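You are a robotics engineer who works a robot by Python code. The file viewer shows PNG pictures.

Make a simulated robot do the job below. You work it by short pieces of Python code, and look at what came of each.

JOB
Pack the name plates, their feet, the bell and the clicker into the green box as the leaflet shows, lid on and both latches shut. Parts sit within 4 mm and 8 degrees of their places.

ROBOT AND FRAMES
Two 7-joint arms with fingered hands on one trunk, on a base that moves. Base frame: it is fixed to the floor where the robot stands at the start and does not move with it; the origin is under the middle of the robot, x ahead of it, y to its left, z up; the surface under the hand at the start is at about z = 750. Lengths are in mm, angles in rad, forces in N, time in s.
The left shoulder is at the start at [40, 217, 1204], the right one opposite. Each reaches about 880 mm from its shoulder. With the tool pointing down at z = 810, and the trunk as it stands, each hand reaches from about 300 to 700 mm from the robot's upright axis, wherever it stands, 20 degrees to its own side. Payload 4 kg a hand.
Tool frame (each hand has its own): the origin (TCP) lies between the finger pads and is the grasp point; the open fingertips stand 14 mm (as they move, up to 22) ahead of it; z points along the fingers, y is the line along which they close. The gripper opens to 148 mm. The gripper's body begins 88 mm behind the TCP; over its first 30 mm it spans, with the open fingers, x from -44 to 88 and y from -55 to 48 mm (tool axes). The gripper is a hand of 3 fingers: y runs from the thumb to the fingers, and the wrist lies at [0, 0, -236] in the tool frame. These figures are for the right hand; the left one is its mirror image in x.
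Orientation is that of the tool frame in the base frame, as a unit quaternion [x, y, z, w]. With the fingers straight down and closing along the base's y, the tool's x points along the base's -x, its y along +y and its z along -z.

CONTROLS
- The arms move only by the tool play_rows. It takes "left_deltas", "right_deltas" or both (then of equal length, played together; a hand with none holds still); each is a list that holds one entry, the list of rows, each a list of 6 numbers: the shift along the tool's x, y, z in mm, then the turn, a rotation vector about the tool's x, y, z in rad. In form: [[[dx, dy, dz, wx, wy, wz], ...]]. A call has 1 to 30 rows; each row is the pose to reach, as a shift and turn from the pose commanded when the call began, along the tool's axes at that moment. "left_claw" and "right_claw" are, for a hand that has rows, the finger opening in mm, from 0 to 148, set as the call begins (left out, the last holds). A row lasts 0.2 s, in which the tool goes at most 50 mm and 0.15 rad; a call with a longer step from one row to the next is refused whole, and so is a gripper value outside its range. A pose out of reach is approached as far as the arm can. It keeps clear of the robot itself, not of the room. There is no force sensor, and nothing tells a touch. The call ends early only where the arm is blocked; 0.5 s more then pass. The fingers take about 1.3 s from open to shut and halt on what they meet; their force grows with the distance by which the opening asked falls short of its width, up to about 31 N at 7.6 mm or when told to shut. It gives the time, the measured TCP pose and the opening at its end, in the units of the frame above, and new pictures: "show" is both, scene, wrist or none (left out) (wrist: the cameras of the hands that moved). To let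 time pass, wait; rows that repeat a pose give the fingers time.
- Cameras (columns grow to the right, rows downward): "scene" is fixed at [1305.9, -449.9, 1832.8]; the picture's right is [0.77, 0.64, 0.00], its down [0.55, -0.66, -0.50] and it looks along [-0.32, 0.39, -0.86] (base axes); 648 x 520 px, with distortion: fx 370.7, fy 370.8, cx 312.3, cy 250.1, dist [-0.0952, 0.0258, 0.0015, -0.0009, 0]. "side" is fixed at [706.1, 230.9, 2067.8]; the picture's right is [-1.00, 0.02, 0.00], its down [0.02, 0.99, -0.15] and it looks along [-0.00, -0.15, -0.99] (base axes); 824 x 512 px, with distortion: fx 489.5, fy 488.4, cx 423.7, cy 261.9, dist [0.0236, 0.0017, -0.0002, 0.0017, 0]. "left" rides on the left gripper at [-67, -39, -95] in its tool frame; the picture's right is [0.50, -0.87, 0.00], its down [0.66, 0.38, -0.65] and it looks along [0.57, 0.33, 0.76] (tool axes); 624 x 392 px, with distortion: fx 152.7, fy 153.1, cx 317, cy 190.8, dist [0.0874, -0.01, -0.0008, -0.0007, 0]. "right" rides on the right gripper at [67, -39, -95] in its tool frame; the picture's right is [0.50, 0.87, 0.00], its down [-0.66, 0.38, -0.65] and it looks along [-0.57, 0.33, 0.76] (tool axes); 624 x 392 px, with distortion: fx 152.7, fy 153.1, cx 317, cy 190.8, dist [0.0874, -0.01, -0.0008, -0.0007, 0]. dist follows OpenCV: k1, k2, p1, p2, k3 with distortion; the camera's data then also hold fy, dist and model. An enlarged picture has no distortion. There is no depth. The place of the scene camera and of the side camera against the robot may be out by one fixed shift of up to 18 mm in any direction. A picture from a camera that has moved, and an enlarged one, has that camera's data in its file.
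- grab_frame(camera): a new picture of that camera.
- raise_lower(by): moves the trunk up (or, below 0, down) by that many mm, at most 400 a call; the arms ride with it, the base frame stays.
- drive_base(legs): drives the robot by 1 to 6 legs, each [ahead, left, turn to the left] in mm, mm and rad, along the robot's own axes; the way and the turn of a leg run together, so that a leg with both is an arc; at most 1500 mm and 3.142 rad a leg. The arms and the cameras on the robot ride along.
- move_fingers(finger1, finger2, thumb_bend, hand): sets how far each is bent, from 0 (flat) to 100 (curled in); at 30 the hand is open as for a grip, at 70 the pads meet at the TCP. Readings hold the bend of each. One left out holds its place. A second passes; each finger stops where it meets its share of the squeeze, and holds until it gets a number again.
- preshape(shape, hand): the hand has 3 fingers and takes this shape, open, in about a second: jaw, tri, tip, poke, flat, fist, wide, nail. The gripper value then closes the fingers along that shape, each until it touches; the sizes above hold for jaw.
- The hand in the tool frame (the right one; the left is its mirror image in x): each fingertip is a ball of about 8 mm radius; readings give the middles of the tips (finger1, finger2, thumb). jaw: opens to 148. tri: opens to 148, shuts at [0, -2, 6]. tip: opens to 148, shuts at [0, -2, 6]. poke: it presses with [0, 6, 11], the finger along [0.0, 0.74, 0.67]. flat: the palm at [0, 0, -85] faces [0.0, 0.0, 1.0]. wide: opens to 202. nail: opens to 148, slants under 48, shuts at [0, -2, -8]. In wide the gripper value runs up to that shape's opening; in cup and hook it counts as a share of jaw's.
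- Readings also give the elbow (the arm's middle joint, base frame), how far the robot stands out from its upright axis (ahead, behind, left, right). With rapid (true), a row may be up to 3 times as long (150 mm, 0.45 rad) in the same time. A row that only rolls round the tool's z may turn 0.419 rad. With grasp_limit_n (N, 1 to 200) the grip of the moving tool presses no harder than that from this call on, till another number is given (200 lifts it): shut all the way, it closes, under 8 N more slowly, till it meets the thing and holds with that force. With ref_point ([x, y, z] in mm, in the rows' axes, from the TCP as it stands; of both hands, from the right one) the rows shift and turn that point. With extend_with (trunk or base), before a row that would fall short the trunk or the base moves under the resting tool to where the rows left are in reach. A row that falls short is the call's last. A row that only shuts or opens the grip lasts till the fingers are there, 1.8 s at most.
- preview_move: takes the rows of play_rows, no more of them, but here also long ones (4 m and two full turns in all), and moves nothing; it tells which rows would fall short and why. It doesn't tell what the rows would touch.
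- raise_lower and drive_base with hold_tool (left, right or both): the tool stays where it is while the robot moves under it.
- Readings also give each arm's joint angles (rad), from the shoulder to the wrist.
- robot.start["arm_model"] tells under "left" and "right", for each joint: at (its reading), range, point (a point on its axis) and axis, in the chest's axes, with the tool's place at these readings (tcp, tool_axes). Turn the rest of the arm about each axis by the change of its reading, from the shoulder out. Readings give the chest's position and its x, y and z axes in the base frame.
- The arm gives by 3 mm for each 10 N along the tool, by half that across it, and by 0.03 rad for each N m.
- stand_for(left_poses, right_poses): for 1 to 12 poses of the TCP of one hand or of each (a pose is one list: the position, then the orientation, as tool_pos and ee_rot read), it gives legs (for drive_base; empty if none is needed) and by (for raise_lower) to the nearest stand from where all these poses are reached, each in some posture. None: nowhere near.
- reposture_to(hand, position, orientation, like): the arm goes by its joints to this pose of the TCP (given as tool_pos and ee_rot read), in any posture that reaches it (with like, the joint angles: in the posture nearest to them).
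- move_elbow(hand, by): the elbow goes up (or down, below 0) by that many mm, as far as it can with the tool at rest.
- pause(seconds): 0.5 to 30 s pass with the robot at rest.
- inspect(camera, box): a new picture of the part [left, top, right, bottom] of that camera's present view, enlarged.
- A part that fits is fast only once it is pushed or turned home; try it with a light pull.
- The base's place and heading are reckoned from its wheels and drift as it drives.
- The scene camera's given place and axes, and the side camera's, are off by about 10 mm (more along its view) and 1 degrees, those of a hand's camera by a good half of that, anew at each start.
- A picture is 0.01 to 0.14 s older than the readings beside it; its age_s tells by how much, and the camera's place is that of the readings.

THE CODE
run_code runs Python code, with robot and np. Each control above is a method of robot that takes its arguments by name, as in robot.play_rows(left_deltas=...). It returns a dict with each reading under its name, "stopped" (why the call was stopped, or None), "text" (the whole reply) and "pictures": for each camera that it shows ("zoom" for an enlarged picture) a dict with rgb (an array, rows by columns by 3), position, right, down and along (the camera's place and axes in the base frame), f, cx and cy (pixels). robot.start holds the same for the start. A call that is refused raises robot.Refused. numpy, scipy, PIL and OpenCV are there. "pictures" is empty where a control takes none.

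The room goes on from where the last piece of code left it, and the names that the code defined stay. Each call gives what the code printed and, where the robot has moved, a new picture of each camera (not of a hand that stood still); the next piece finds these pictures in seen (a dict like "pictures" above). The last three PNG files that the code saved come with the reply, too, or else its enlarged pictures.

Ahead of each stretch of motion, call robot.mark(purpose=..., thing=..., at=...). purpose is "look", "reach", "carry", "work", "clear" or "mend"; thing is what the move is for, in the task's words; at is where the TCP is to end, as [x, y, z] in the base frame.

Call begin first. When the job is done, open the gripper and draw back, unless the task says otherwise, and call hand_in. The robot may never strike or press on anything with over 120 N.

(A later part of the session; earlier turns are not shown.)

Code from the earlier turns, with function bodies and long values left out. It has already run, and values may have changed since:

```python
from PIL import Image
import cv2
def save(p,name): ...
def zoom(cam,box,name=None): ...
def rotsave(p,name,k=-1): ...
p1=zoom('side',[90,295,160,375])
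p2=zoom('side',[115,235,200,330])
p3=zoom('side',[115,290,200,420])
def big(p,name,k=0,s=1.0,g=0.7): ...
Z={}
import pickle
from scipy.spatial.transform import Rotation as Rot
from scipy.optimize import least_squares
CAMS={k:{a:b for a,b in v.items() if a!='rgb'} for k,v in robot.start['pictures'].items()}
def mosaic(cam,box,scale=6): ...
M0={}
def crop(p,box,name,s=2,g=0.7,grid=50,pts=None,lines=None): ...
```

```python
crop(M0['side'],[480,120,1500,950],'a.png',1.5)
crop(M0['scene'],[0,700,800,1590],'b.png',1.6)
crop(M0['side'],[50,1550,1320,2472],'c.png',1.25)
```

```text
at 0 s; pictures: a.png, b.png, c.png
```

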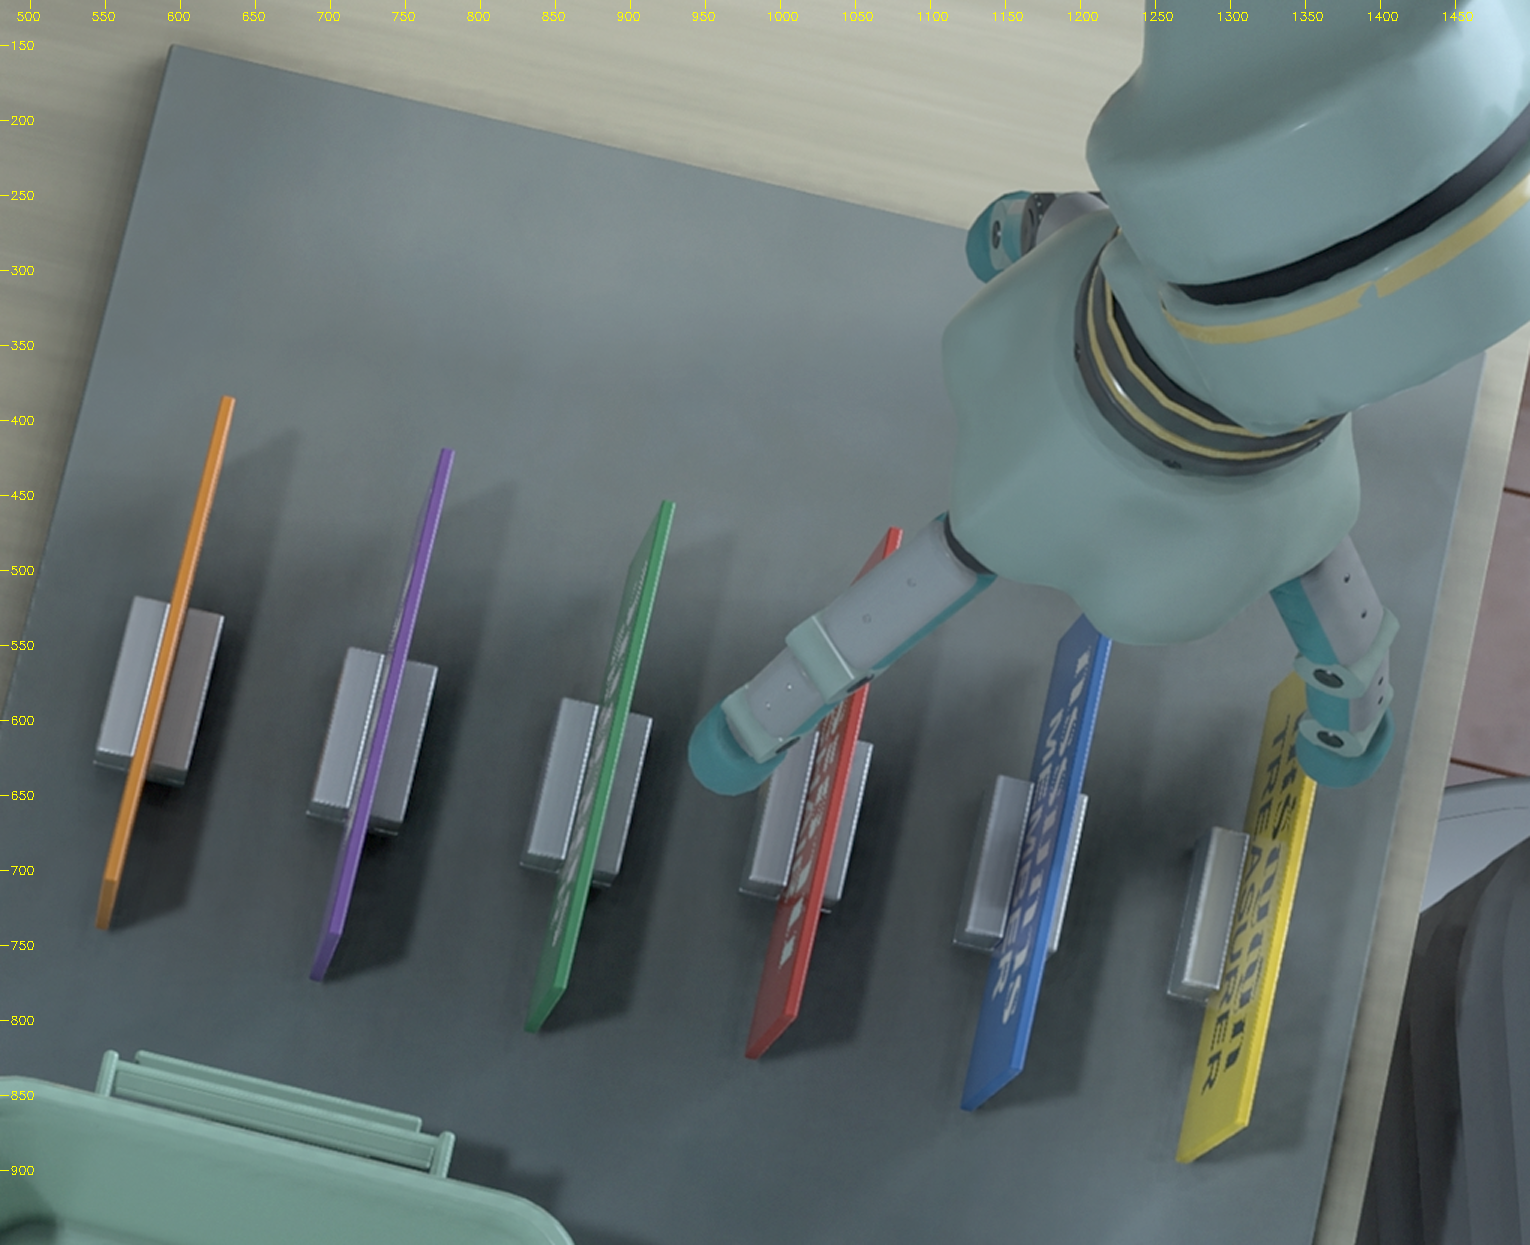

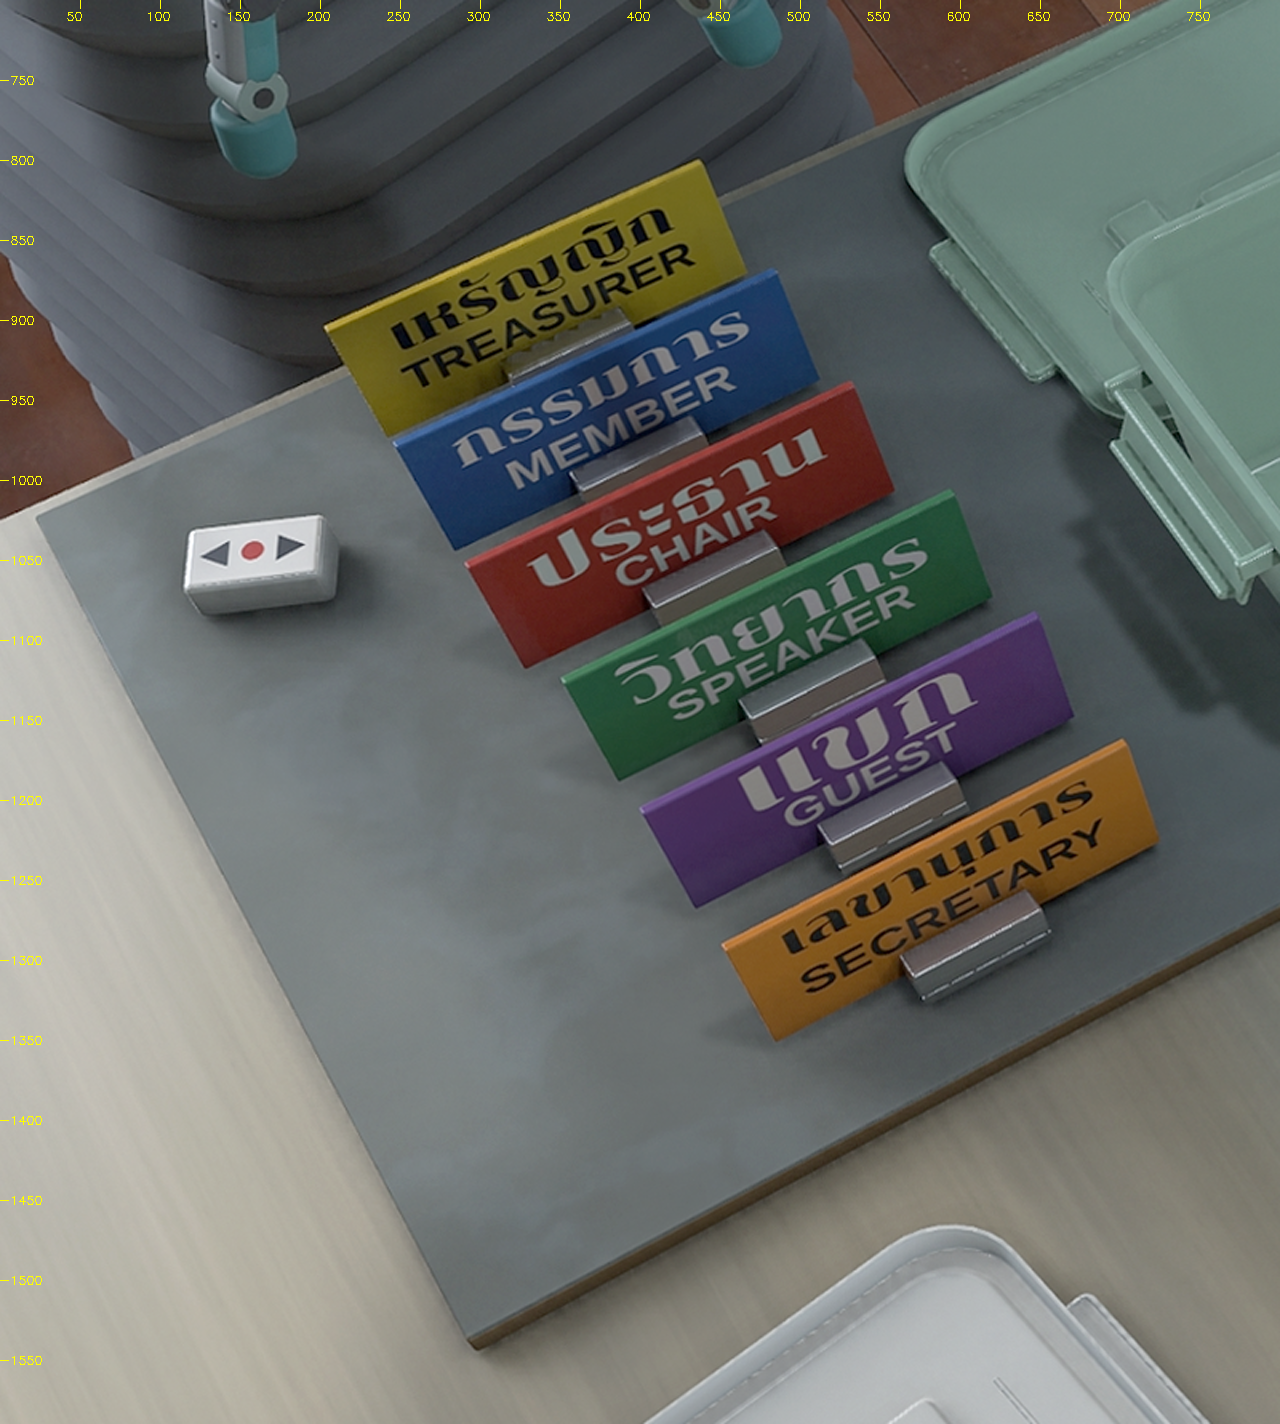

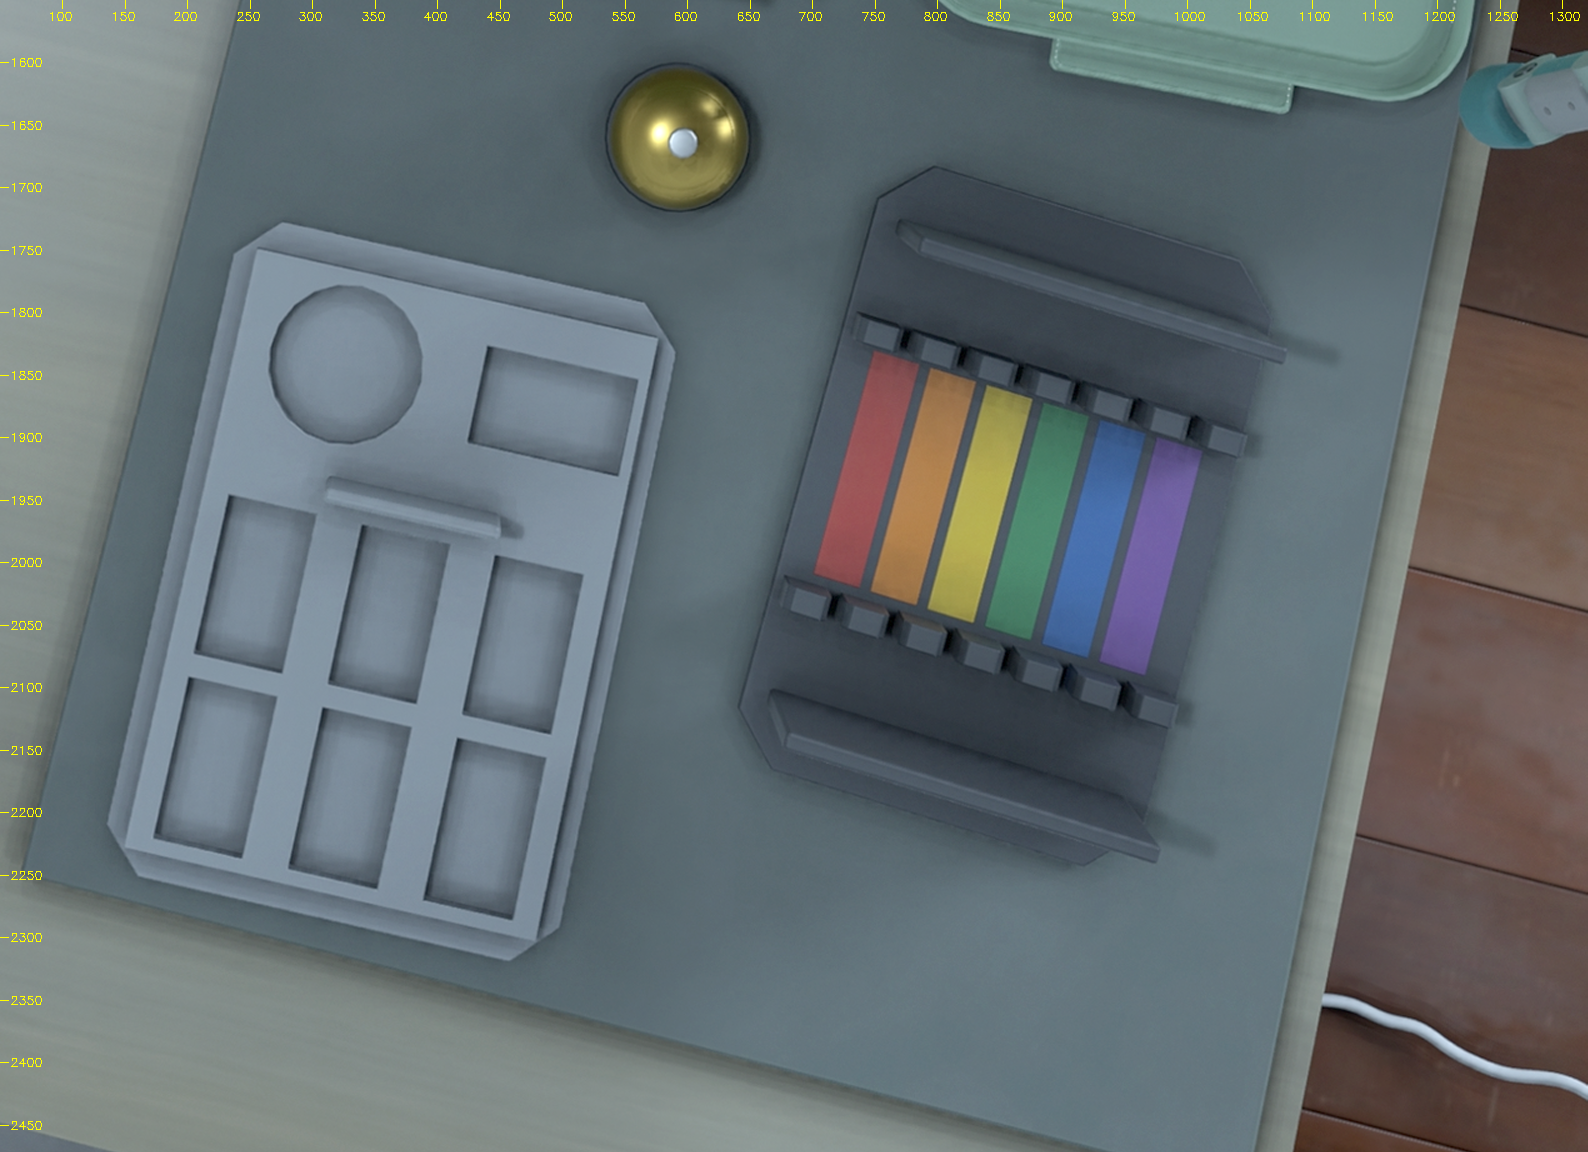

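```python
crop(M0['scene'],[980,380,1720,940],'a.png',2)
crop(M0['scene'],[80,0,960,850],'b.png',1.5)
crop(M0['side'],[1150,1150,1740,1750],'c.png',2)
```

```text
at 0 s; pictures: a.png, b.png, c.png
```

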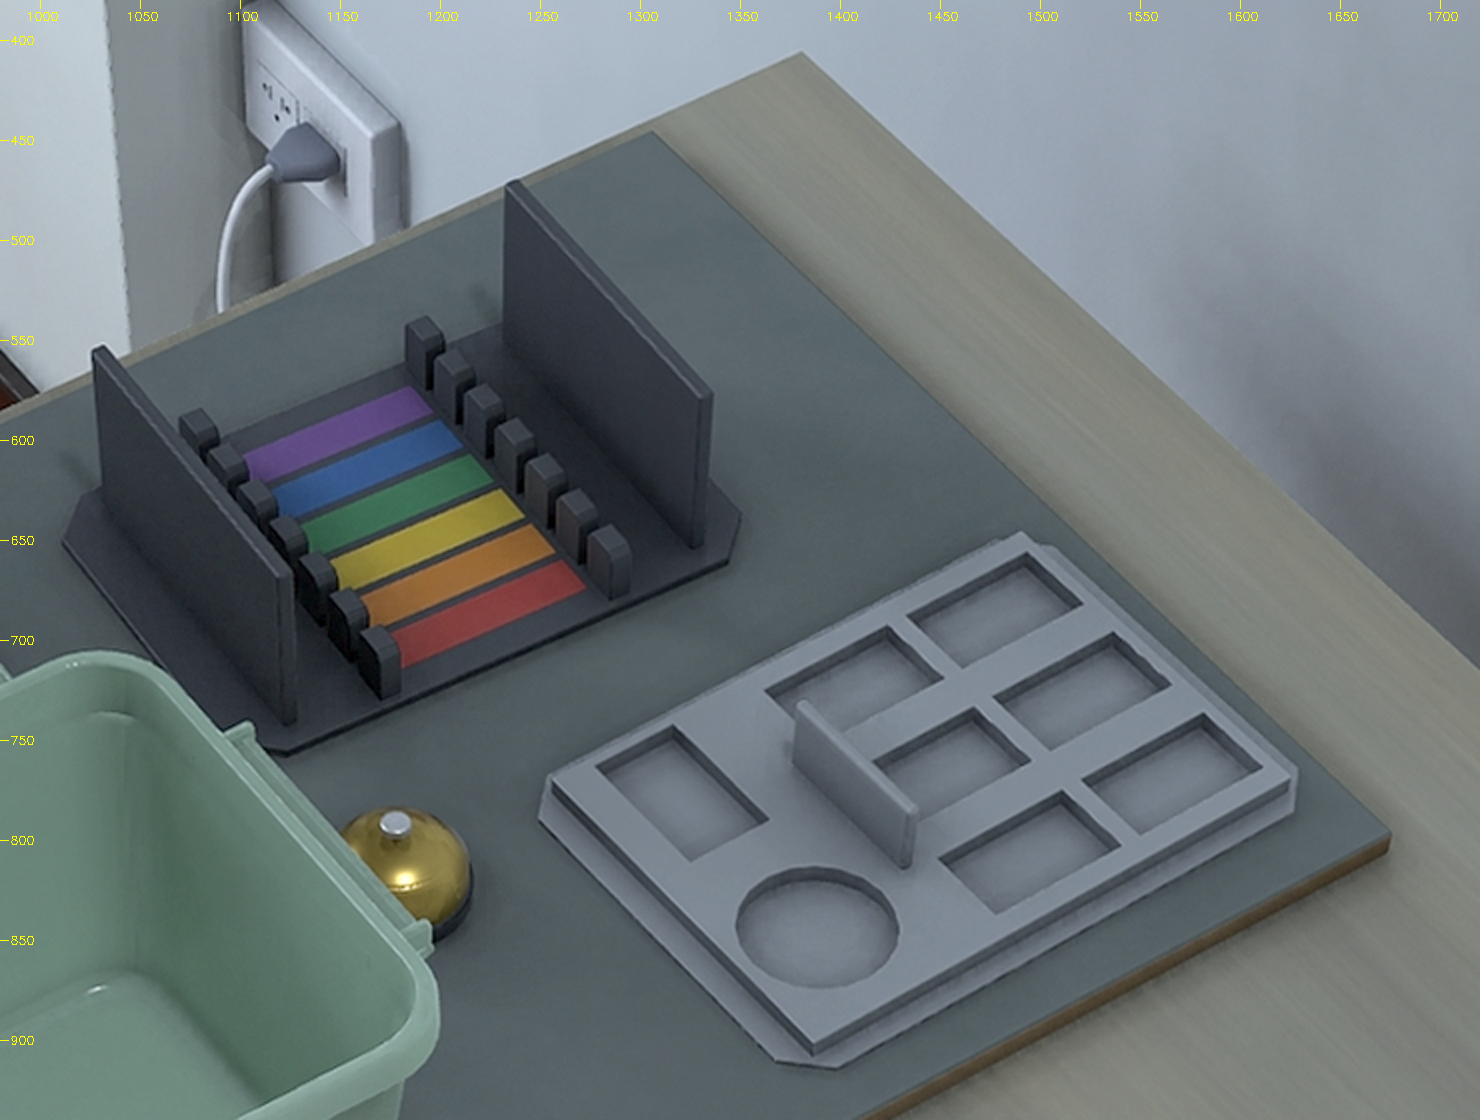

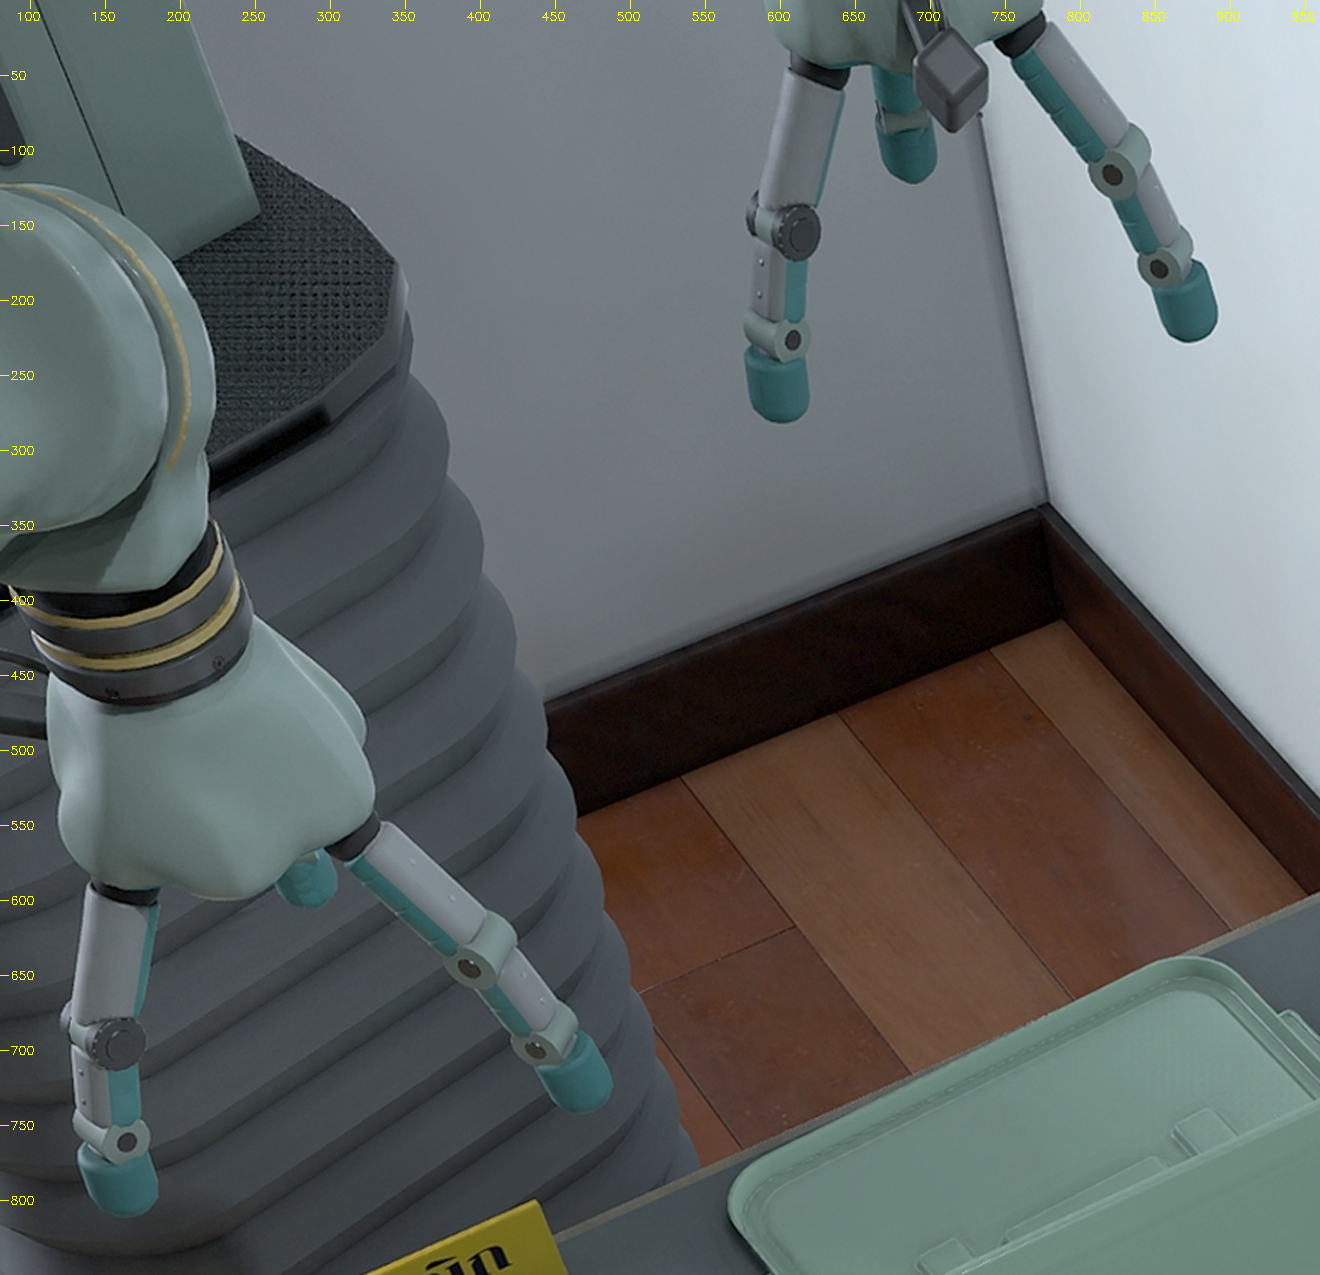

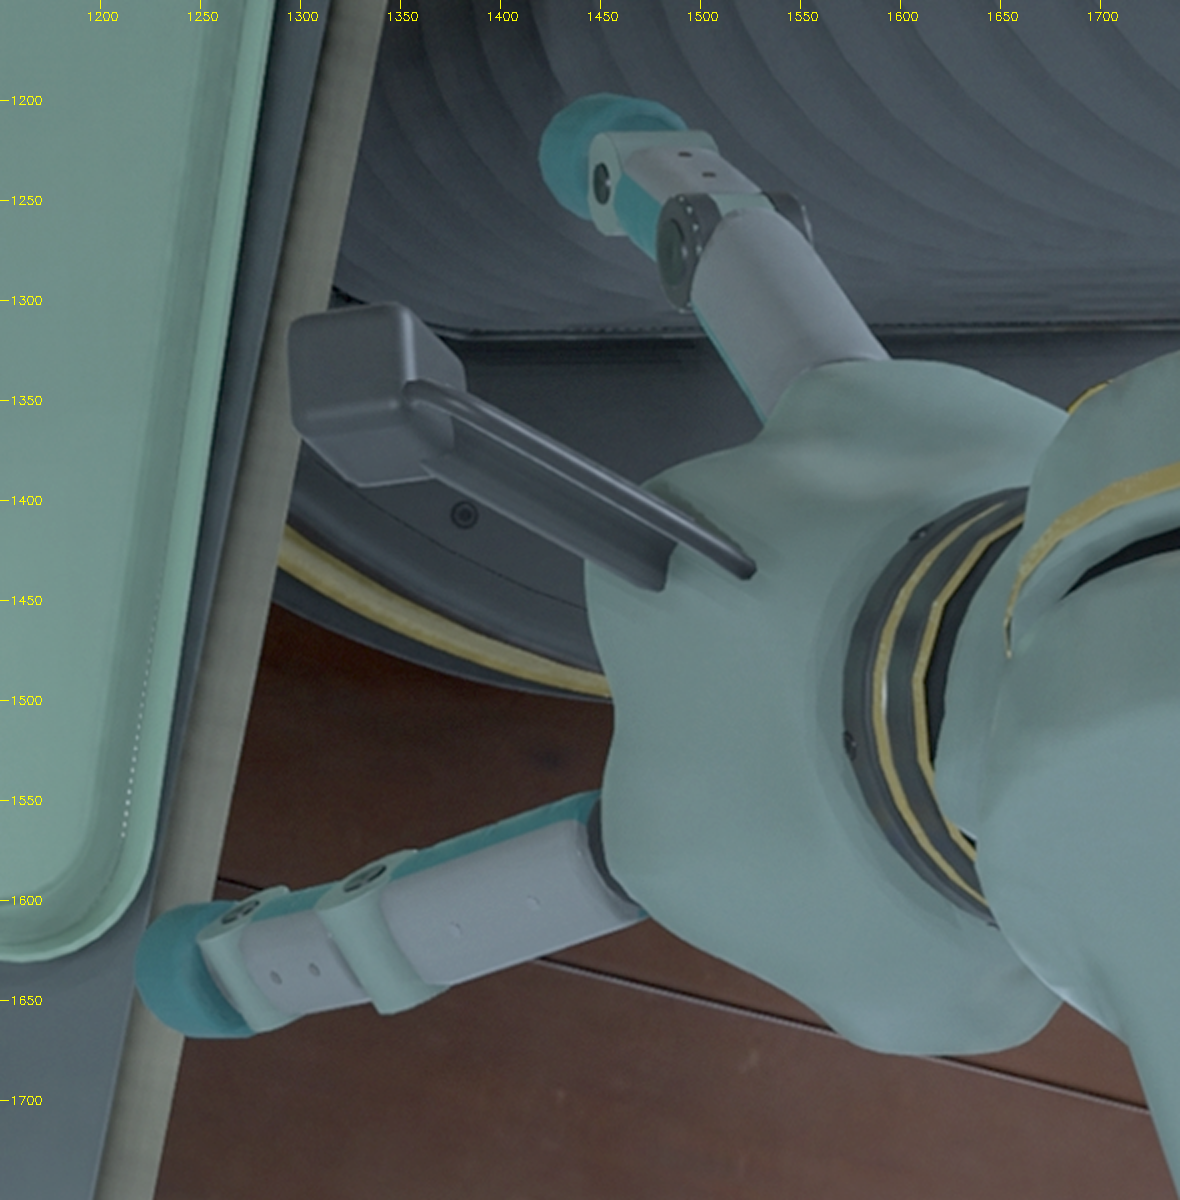

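```python
def uncrop(q,l,t,s): return np.array([l+(q[0]+.5)/s-.5,t+(q[1]+.5)/s-.5])
def nrm(p,q): return np.array([(q[0]-p['cx'])/p['f'],(q[1]-p['cy'])/p['f']])
sA=lambda *q:nrm(M0['side'],uncrop(q,480,120,1.5)); sC=lambda *q:nrm(M0['side'],uncrop(q,50,1550,1.25)); sF=lambda *q:nrm(M0['side'],uncrop(q,1150,1150,2))
cB=lambda *q:nrm(M0['scene'],uncrop(q,0,700,1.6)); cA=lambda *q:nrm(M0['scene'],uncrop(q,980,380,2)); cF=lambda *q:nrm(M0['scene'],uncrop(q,80,0,1.5))
PAIRS={
'mat+-':(sA(171,45),cB(474,1339)),'mat++':(sC(20,875),cA(1390,833)),
'or_t-':(sA(229,398),cB(724,944)),'or_t+':(sA(110,880),cB(1125,742)),'or_b+':(sA(98,928),cB(1158,840)),
'pu_t-':(sA(448,450),cB(642,810)),'pu_t+':(sA(335,934),cB(1036,615)),'pu_b+':(sA(311,978),cB(1073,714)),
'gr_t-':(sA(669,502),cB(562,681)),'gr_t+':(sA(561,988),cB(951,492)),'gr_b+':(sA(526,1030),cB(991,596)),
're_t-':(sA(896,528),cB(467,563)),'re_t+':(sA(792,1016),cB(852,383)),'re_b+':(sA(746,1056),cB(893,489)),
'bl_t+':(sA(1017,1070),cB(775,270)),'bl_b+':(sA(962,1107),cB(819,378)),'ye_t+':(sA(1243,1124),cB(700,162)),
'bell':(sC(683,143),cA(395,823)),
'T+-':(sC(257,248),cA(815,1043)),'T--':(sC(658,337),cA(552,775)),'T-+':(sC(537,939),cA(1020,532)),'T++':(sC(127,846),cA(1290,775)),
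'Tc+-':(sC(487,345),cA(691,861)),'Tc--':(sC(638,379),cA(595,766)),'Tc-+':(sC(619,475),cA(674,725)),'Tc++':(sC(467,441),cA(769,819)),
'TA1+-':(sC(229,494),cA(996,913)),'TA1--':(sC(315,514),cA(939,859)),'TA1-+':(sC(282,672),cA(1063,791)),'TA1++':(sC(194,653),cA(1121,845)),
'TA3--':(sC(583,574),cA(765,690)),'TA3-+':(sC(552,734),cA(890,626)),'TA3++':(sC(463,714),cA(944,678)),
'TB1+-':(sC(189,677),cA(1140,834)),'TB1--':(sC(277,696),cA(1082,780)),'TB1-+':(sC(242,857),cA(1203,713)),'TB1++':(sC(154,837),cA(1262,767)),
'TB3+-':(sC(457,738),cA(962,667)),'TB3--':(sC(546,757),cA(908,616)),'TB3-+':(sC(513,920),cA(1027,553)),'TB3++':(sC(424,900),cA(1083,603)),
'red++':(sC(814,573),cA(585,586)),'red-+':(sC(860,586),cA(563,561)),'pur-+':(sC(1146,675),cA(410,387)),'pur++':(sC(1100,661),cA(433,411)),
'W--':(sC(1284,356),cA(99,349)),'W+-':(sC(922,245),cA(283,573)),'W-+':(sC(1158,855),cA(513,184)),'W++':(sC(788,740),cA(705,396)),
}
def tips(st,h):
    R=Rot.from_quat(st[h+'_ee_rot']).as_matrix()
    return np.array(st[h+'_tool_pos'])+np.array(st[h+'_fingertips'])@R.T
tr=tips(robot.start,'right'); tl=tips(robot.start,'left'); print(tr,tl)
KN=[('side',tr[1],sA(733,752),3),('side',tr[0],sA(1338,745),3),('side',tr[2],sA(1008,240),3),('side',tl[2],sF(600,155),3),('side',tl[0],sF(198,970),3),
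('scene',tr[2],cF(120,1185),3),('scene',tr[1],cF(578,1083),3),('scene',tr[0],cF(308,880),3),('scene',tl[2],cF(779,394),3),('scene',tl[0],cF(1187,314),3),('scene',tl[1],cF(908,156),3)]
def camR(c):
    R=np.array([c['right'],c['down'],c['along']]).T
    u,_,v=np.linalg.svd(R); return u@v
FIX={}
def setfix(x):
    for i,k in enumerate(['side','scene']):
        FIX[k]=(CAMS[k]['position']+x[6*i:6*i+3]+x[12:15],Rot.from_rotvec(x[6*i+3:6*i+6]).as_matrix()@camR(CAMS[k]))
def pn(cam,P):
    C,R=FIX[cam]; v=(np.asarray(P)-C)@R; return v[...,:2]/v[...,2:]
def rayn(cam,n):
    C,R=FIX[cam]; d=R@np.array([n[0],n[1],1.]); return C,d/np.linalg.norm(d)
def tri(rays):
    A=np.zeros((3,3));b=np.zeros(3)
    for C,d in rays:
        M=np.eye(3)-np.outer(d,d); A+=M;b+=M@C
    return np.linalg.solve(A,b)
FF={'side':2937,'scene':2224}
def resid(x):
    setfix(x); r=[]; P={}
    for k,(a,b) in PAIRS.items():
        p=tri([rayn('side',a),rayn('scene',b)]); P[k]=p
        r+=list((pn('side',p)-a)*2937/1.0)+list((pn('scene',p)-b)*2224/1.0)
    for cam,p,n,s in KN: r+=list((pn(cam,p)-n)*FF[cam]/s)
    for grp,s in (([k for k in P if k[0]=='T'],.6),([k for k in P if '_t' in k],.6),([k for k in P if k[0]=='W'],.6),(['mat+-','mat++'],.6),([k for k in P if '_b' in k],.8)):
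        z=np.array([P[k][2] for k in grp]); r+=list((z-z.mean())/s)
    for i in (0,1): r+=list(x[6*i:6*i+3]/8)+list(x[6*i+3:6*i+6]/0.012)
    r+=list(x[12:15]/9)
    resid.P=P
    return np.array(r)
sol=least_squares(resid,np.zeros(15),x_scale=[1,1,1,.001,.001,.001]*2+[1,1,1]); rr=resid(sol.x); XF=sol.x
np.set_printoptions(precision=1,suppress=True,linewidth=160)
print(sol.x[[0,1,2,6,7,8,12,13,14]],np.degrees(sol.x[[3,4,5,9,10,11]]),np.sqrt(np.mean(rr**2)))
for i,(k,p) in enumerate(resid.P.items()): print(k,p,rr[4*i:4*i+4])
for cam,p,n,s in KN: print(cam,p,(pn(cam,p)-n)*FF[cam])
```

```text
[[ 369.45330823  -62.11670662 1043.44164669]
 [ 511.54988725  -63.18509977 1043.15745011]
 [ 439.9592007  -185.4997184  1042.8001408 ]] [[ 450.28705741  288.6        1113.85741294]
 [ 307.78814241  287.7        1114.54241186]
 [ 378.38800121  165.1        1114.401212  ]]
[-5.1 -5.8 -5.5 11.1  6.3  1.4  7.5  0.6 -5.2] [-0.5  0.3  0.1 -0.  -0.6  1.3] 0.6261311224915647
mat+- [ 623.  -369.9  759.5] [-1.1  1.4 -1.7 -0.1]
mat++ [863.5 556.3 760.8] [ 1.6 -1.5  1.3 -0.2]
or_t- [ 612.5 -229.9  827.5] [ 0.1 -0.1  0.1  0. ]
or_t+ [650.1 -86.2 826.1] [ 0.2 -0.2  0.2  0. ]
or_b+ [651.2 -86.4 767.1] [ 0.3 -0.3  0.3  0. ]
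pu_t- [ 548.9 -213.7  826.5] [ 0.1 -0.1  0.1  0. ]
pu_t+ [585.8 -69.6 825.4] [ 0.3 -0.3  0.3  0. ]
pu_b+ [587.8 -69.8 768.4] [ 0.1 -0.1  0.1  0. ]
gr_t- [ 484.7 -197.5  825.6] [ 0.4 -0.4  0.5  0.1]
gr_t+ [521.5 -52.9 825.4] [ 0.3 -0.3  0.3  0. ]
gr_b+ [523.7 -53.3 767.3] [ 0.1 -0.1  0.1  0. ]
re_t- [ 419.4 -188.   827.2] [-0.1  0.1 -0.1 -0. ]
re_t+ [456.  -43.6 825.9] [-0.1  0.1 -0.1 -0. ]
re_b+ [458.3 -44.3 768.3] [ 0.3 -0.3  0.3  0. ]
bl_t+ [392.4 -26.9 826.3] [-0.  0. -0. -0.]
bl_b+ [394.8 -27.6 768.6] [-0.2  0.2 -0.2 -0. ]
ye_t+ [328.7 -10.5 826.3] [ 0.2 -0.3  0.3  0. ]
bell [638.8 318.9 793.7] [ 0.5 -0.5  0.4 -0. ]
T+- [783.6 353.6 769.8] [-0.  0. -0.  0.]
T-- [647.8 384.9 771.4] [-0.3  0.3 -0.2  0. ]
T-+ [692.  577.5 769.8] [-0.3  0.3 -0.3  0. ]
T++ [827.6 545.9 770.4] [-0.1  0.1 -0.1  0. ]
Tc+- [705.7 386.6 770.6] [ 0.1 -0.1  0.1 -0. ]
Tc-- [654.7 398.7 769.7] [-0.1  0.1 -0.1  0. ]
Tc-+ [661.9 430.1 769.5] [-0.4  0.4 -0.4  0. ]
Tc++ [712.8 417.8 770.4] [ 0.3 -0.3  0.3 -0. ]
TA1+- [793.2 433.8 771. ] [ 0.2 -0.2  0.2 -0. ]
TA1-- [764.4 441.  769.8] [-0.  0. -0.  0.]
TA1-+ [775.9 491.7 769.4] [-0.1  0.1 -0.1  0. ]
TA1++ [805.  484.9 770.1] [ 0.5 -0.4  0.4 -0. ]
TA3-- [674.7 461.8 770.3] [-0.4  0.4 -0.3  0. ]
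TA3-+ [686.2 513.3 769.1] [-1.   1.  -0.8  0.1]
TA3++ [715.5 506.  769.9] [-0.1  0.1 -0.1  0. ]
TB1+- [806.8 492.5 770.4] [ 0.3 -0.3  0.2 -0. ]
TB1-- [777.7 499.4 769.8] [-0.3  0.3 -0.3  0. ]
TB1-+ [789.4 550.  770. ] [-0.1  0.  -0.   0. ]
TB1++ [818.6 543.2 770. ] [ 0.1 -0.1  0.1 -0. ]
TB3+- [717.4 513.2 770.8] [ 0.2 -0.2  0.2 -0. ]
TB3-- [688.3 520.4 769.9] [-0.9  0.8 -0.7  0.1]
TB3-+ [699.8 571.4 769.4] [-0.2  0.2 -0.1  0. ]
TB3++ [729.1 564.3 770.3] [ 0.2 -0.2  0.2 -0. ]
red++ [596.3 463.1 766.2] [ 0.6 -0.6  0.5 -0. ]
red-+ [581.2 468.3 764.3] [-0.6  0.6 -0.5  0. ]
pur-+ [485.7 498.3 764.4] [-0.2  0.2 -0.2  0. ]
pur++ [501.1 493.1 766.1] [ 0.1 -0.1  0.1 -0. ]
W-- [447.9 386.8 828.9] [-0.2  0.2 -0.2 -0. ]
W+- [563.8 349.9 829.2] [ 0.3 -0.3  0.2 -0. ]
W-+ [495.5 539.6 828.5] [-0.9  0.9 -0.7  0. ]
W++ [611.6 502.5 828.8] [ 0.3 -0.3  0.2 -0. ]
side [ 511.5  -63.2 1043.2] [-0.  -7.5]
side [ 369.5  -62.1 1043.4] [-5.7 -5.2]
side [ 440.  -185.5 1042.8] [-1.4  6.1]
side [ 378.4  165.1 1114.4] [3.8 7.9]
side [ 450.3  288.6 1113.9] [ 3.1 -2.7]
scene [ 440.  -185.5 1042.8] [ 4.2 -0.8]
scene [ 511.5  -63.2 1043.2] [-4.2  0.7]
scene [ 369.5  -62.1 1043.4] [-2.1  1.2]
scene [ 378.4  165.1 1114.4] [ 3.3 -2.3]
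scene [ 450.3  288.6 1113.9] [-1.   0.8]
scene [ 307.8  287.7 1114.5] [1.8 1.2]
at 0 s; pictures: none, as the robot has not moved
```

```python
crop(M0['side'],[270,780,1320,1680],'a.png',1.5)
crop(M0['scene'],[540,610,1240,1190],'b.png',2.2)
crop(M0['scene'],[660,900,840,1100],'c.png',6,grid=20)
```

```text
at 0 s; pictures: a.png, b.png, c.png
```

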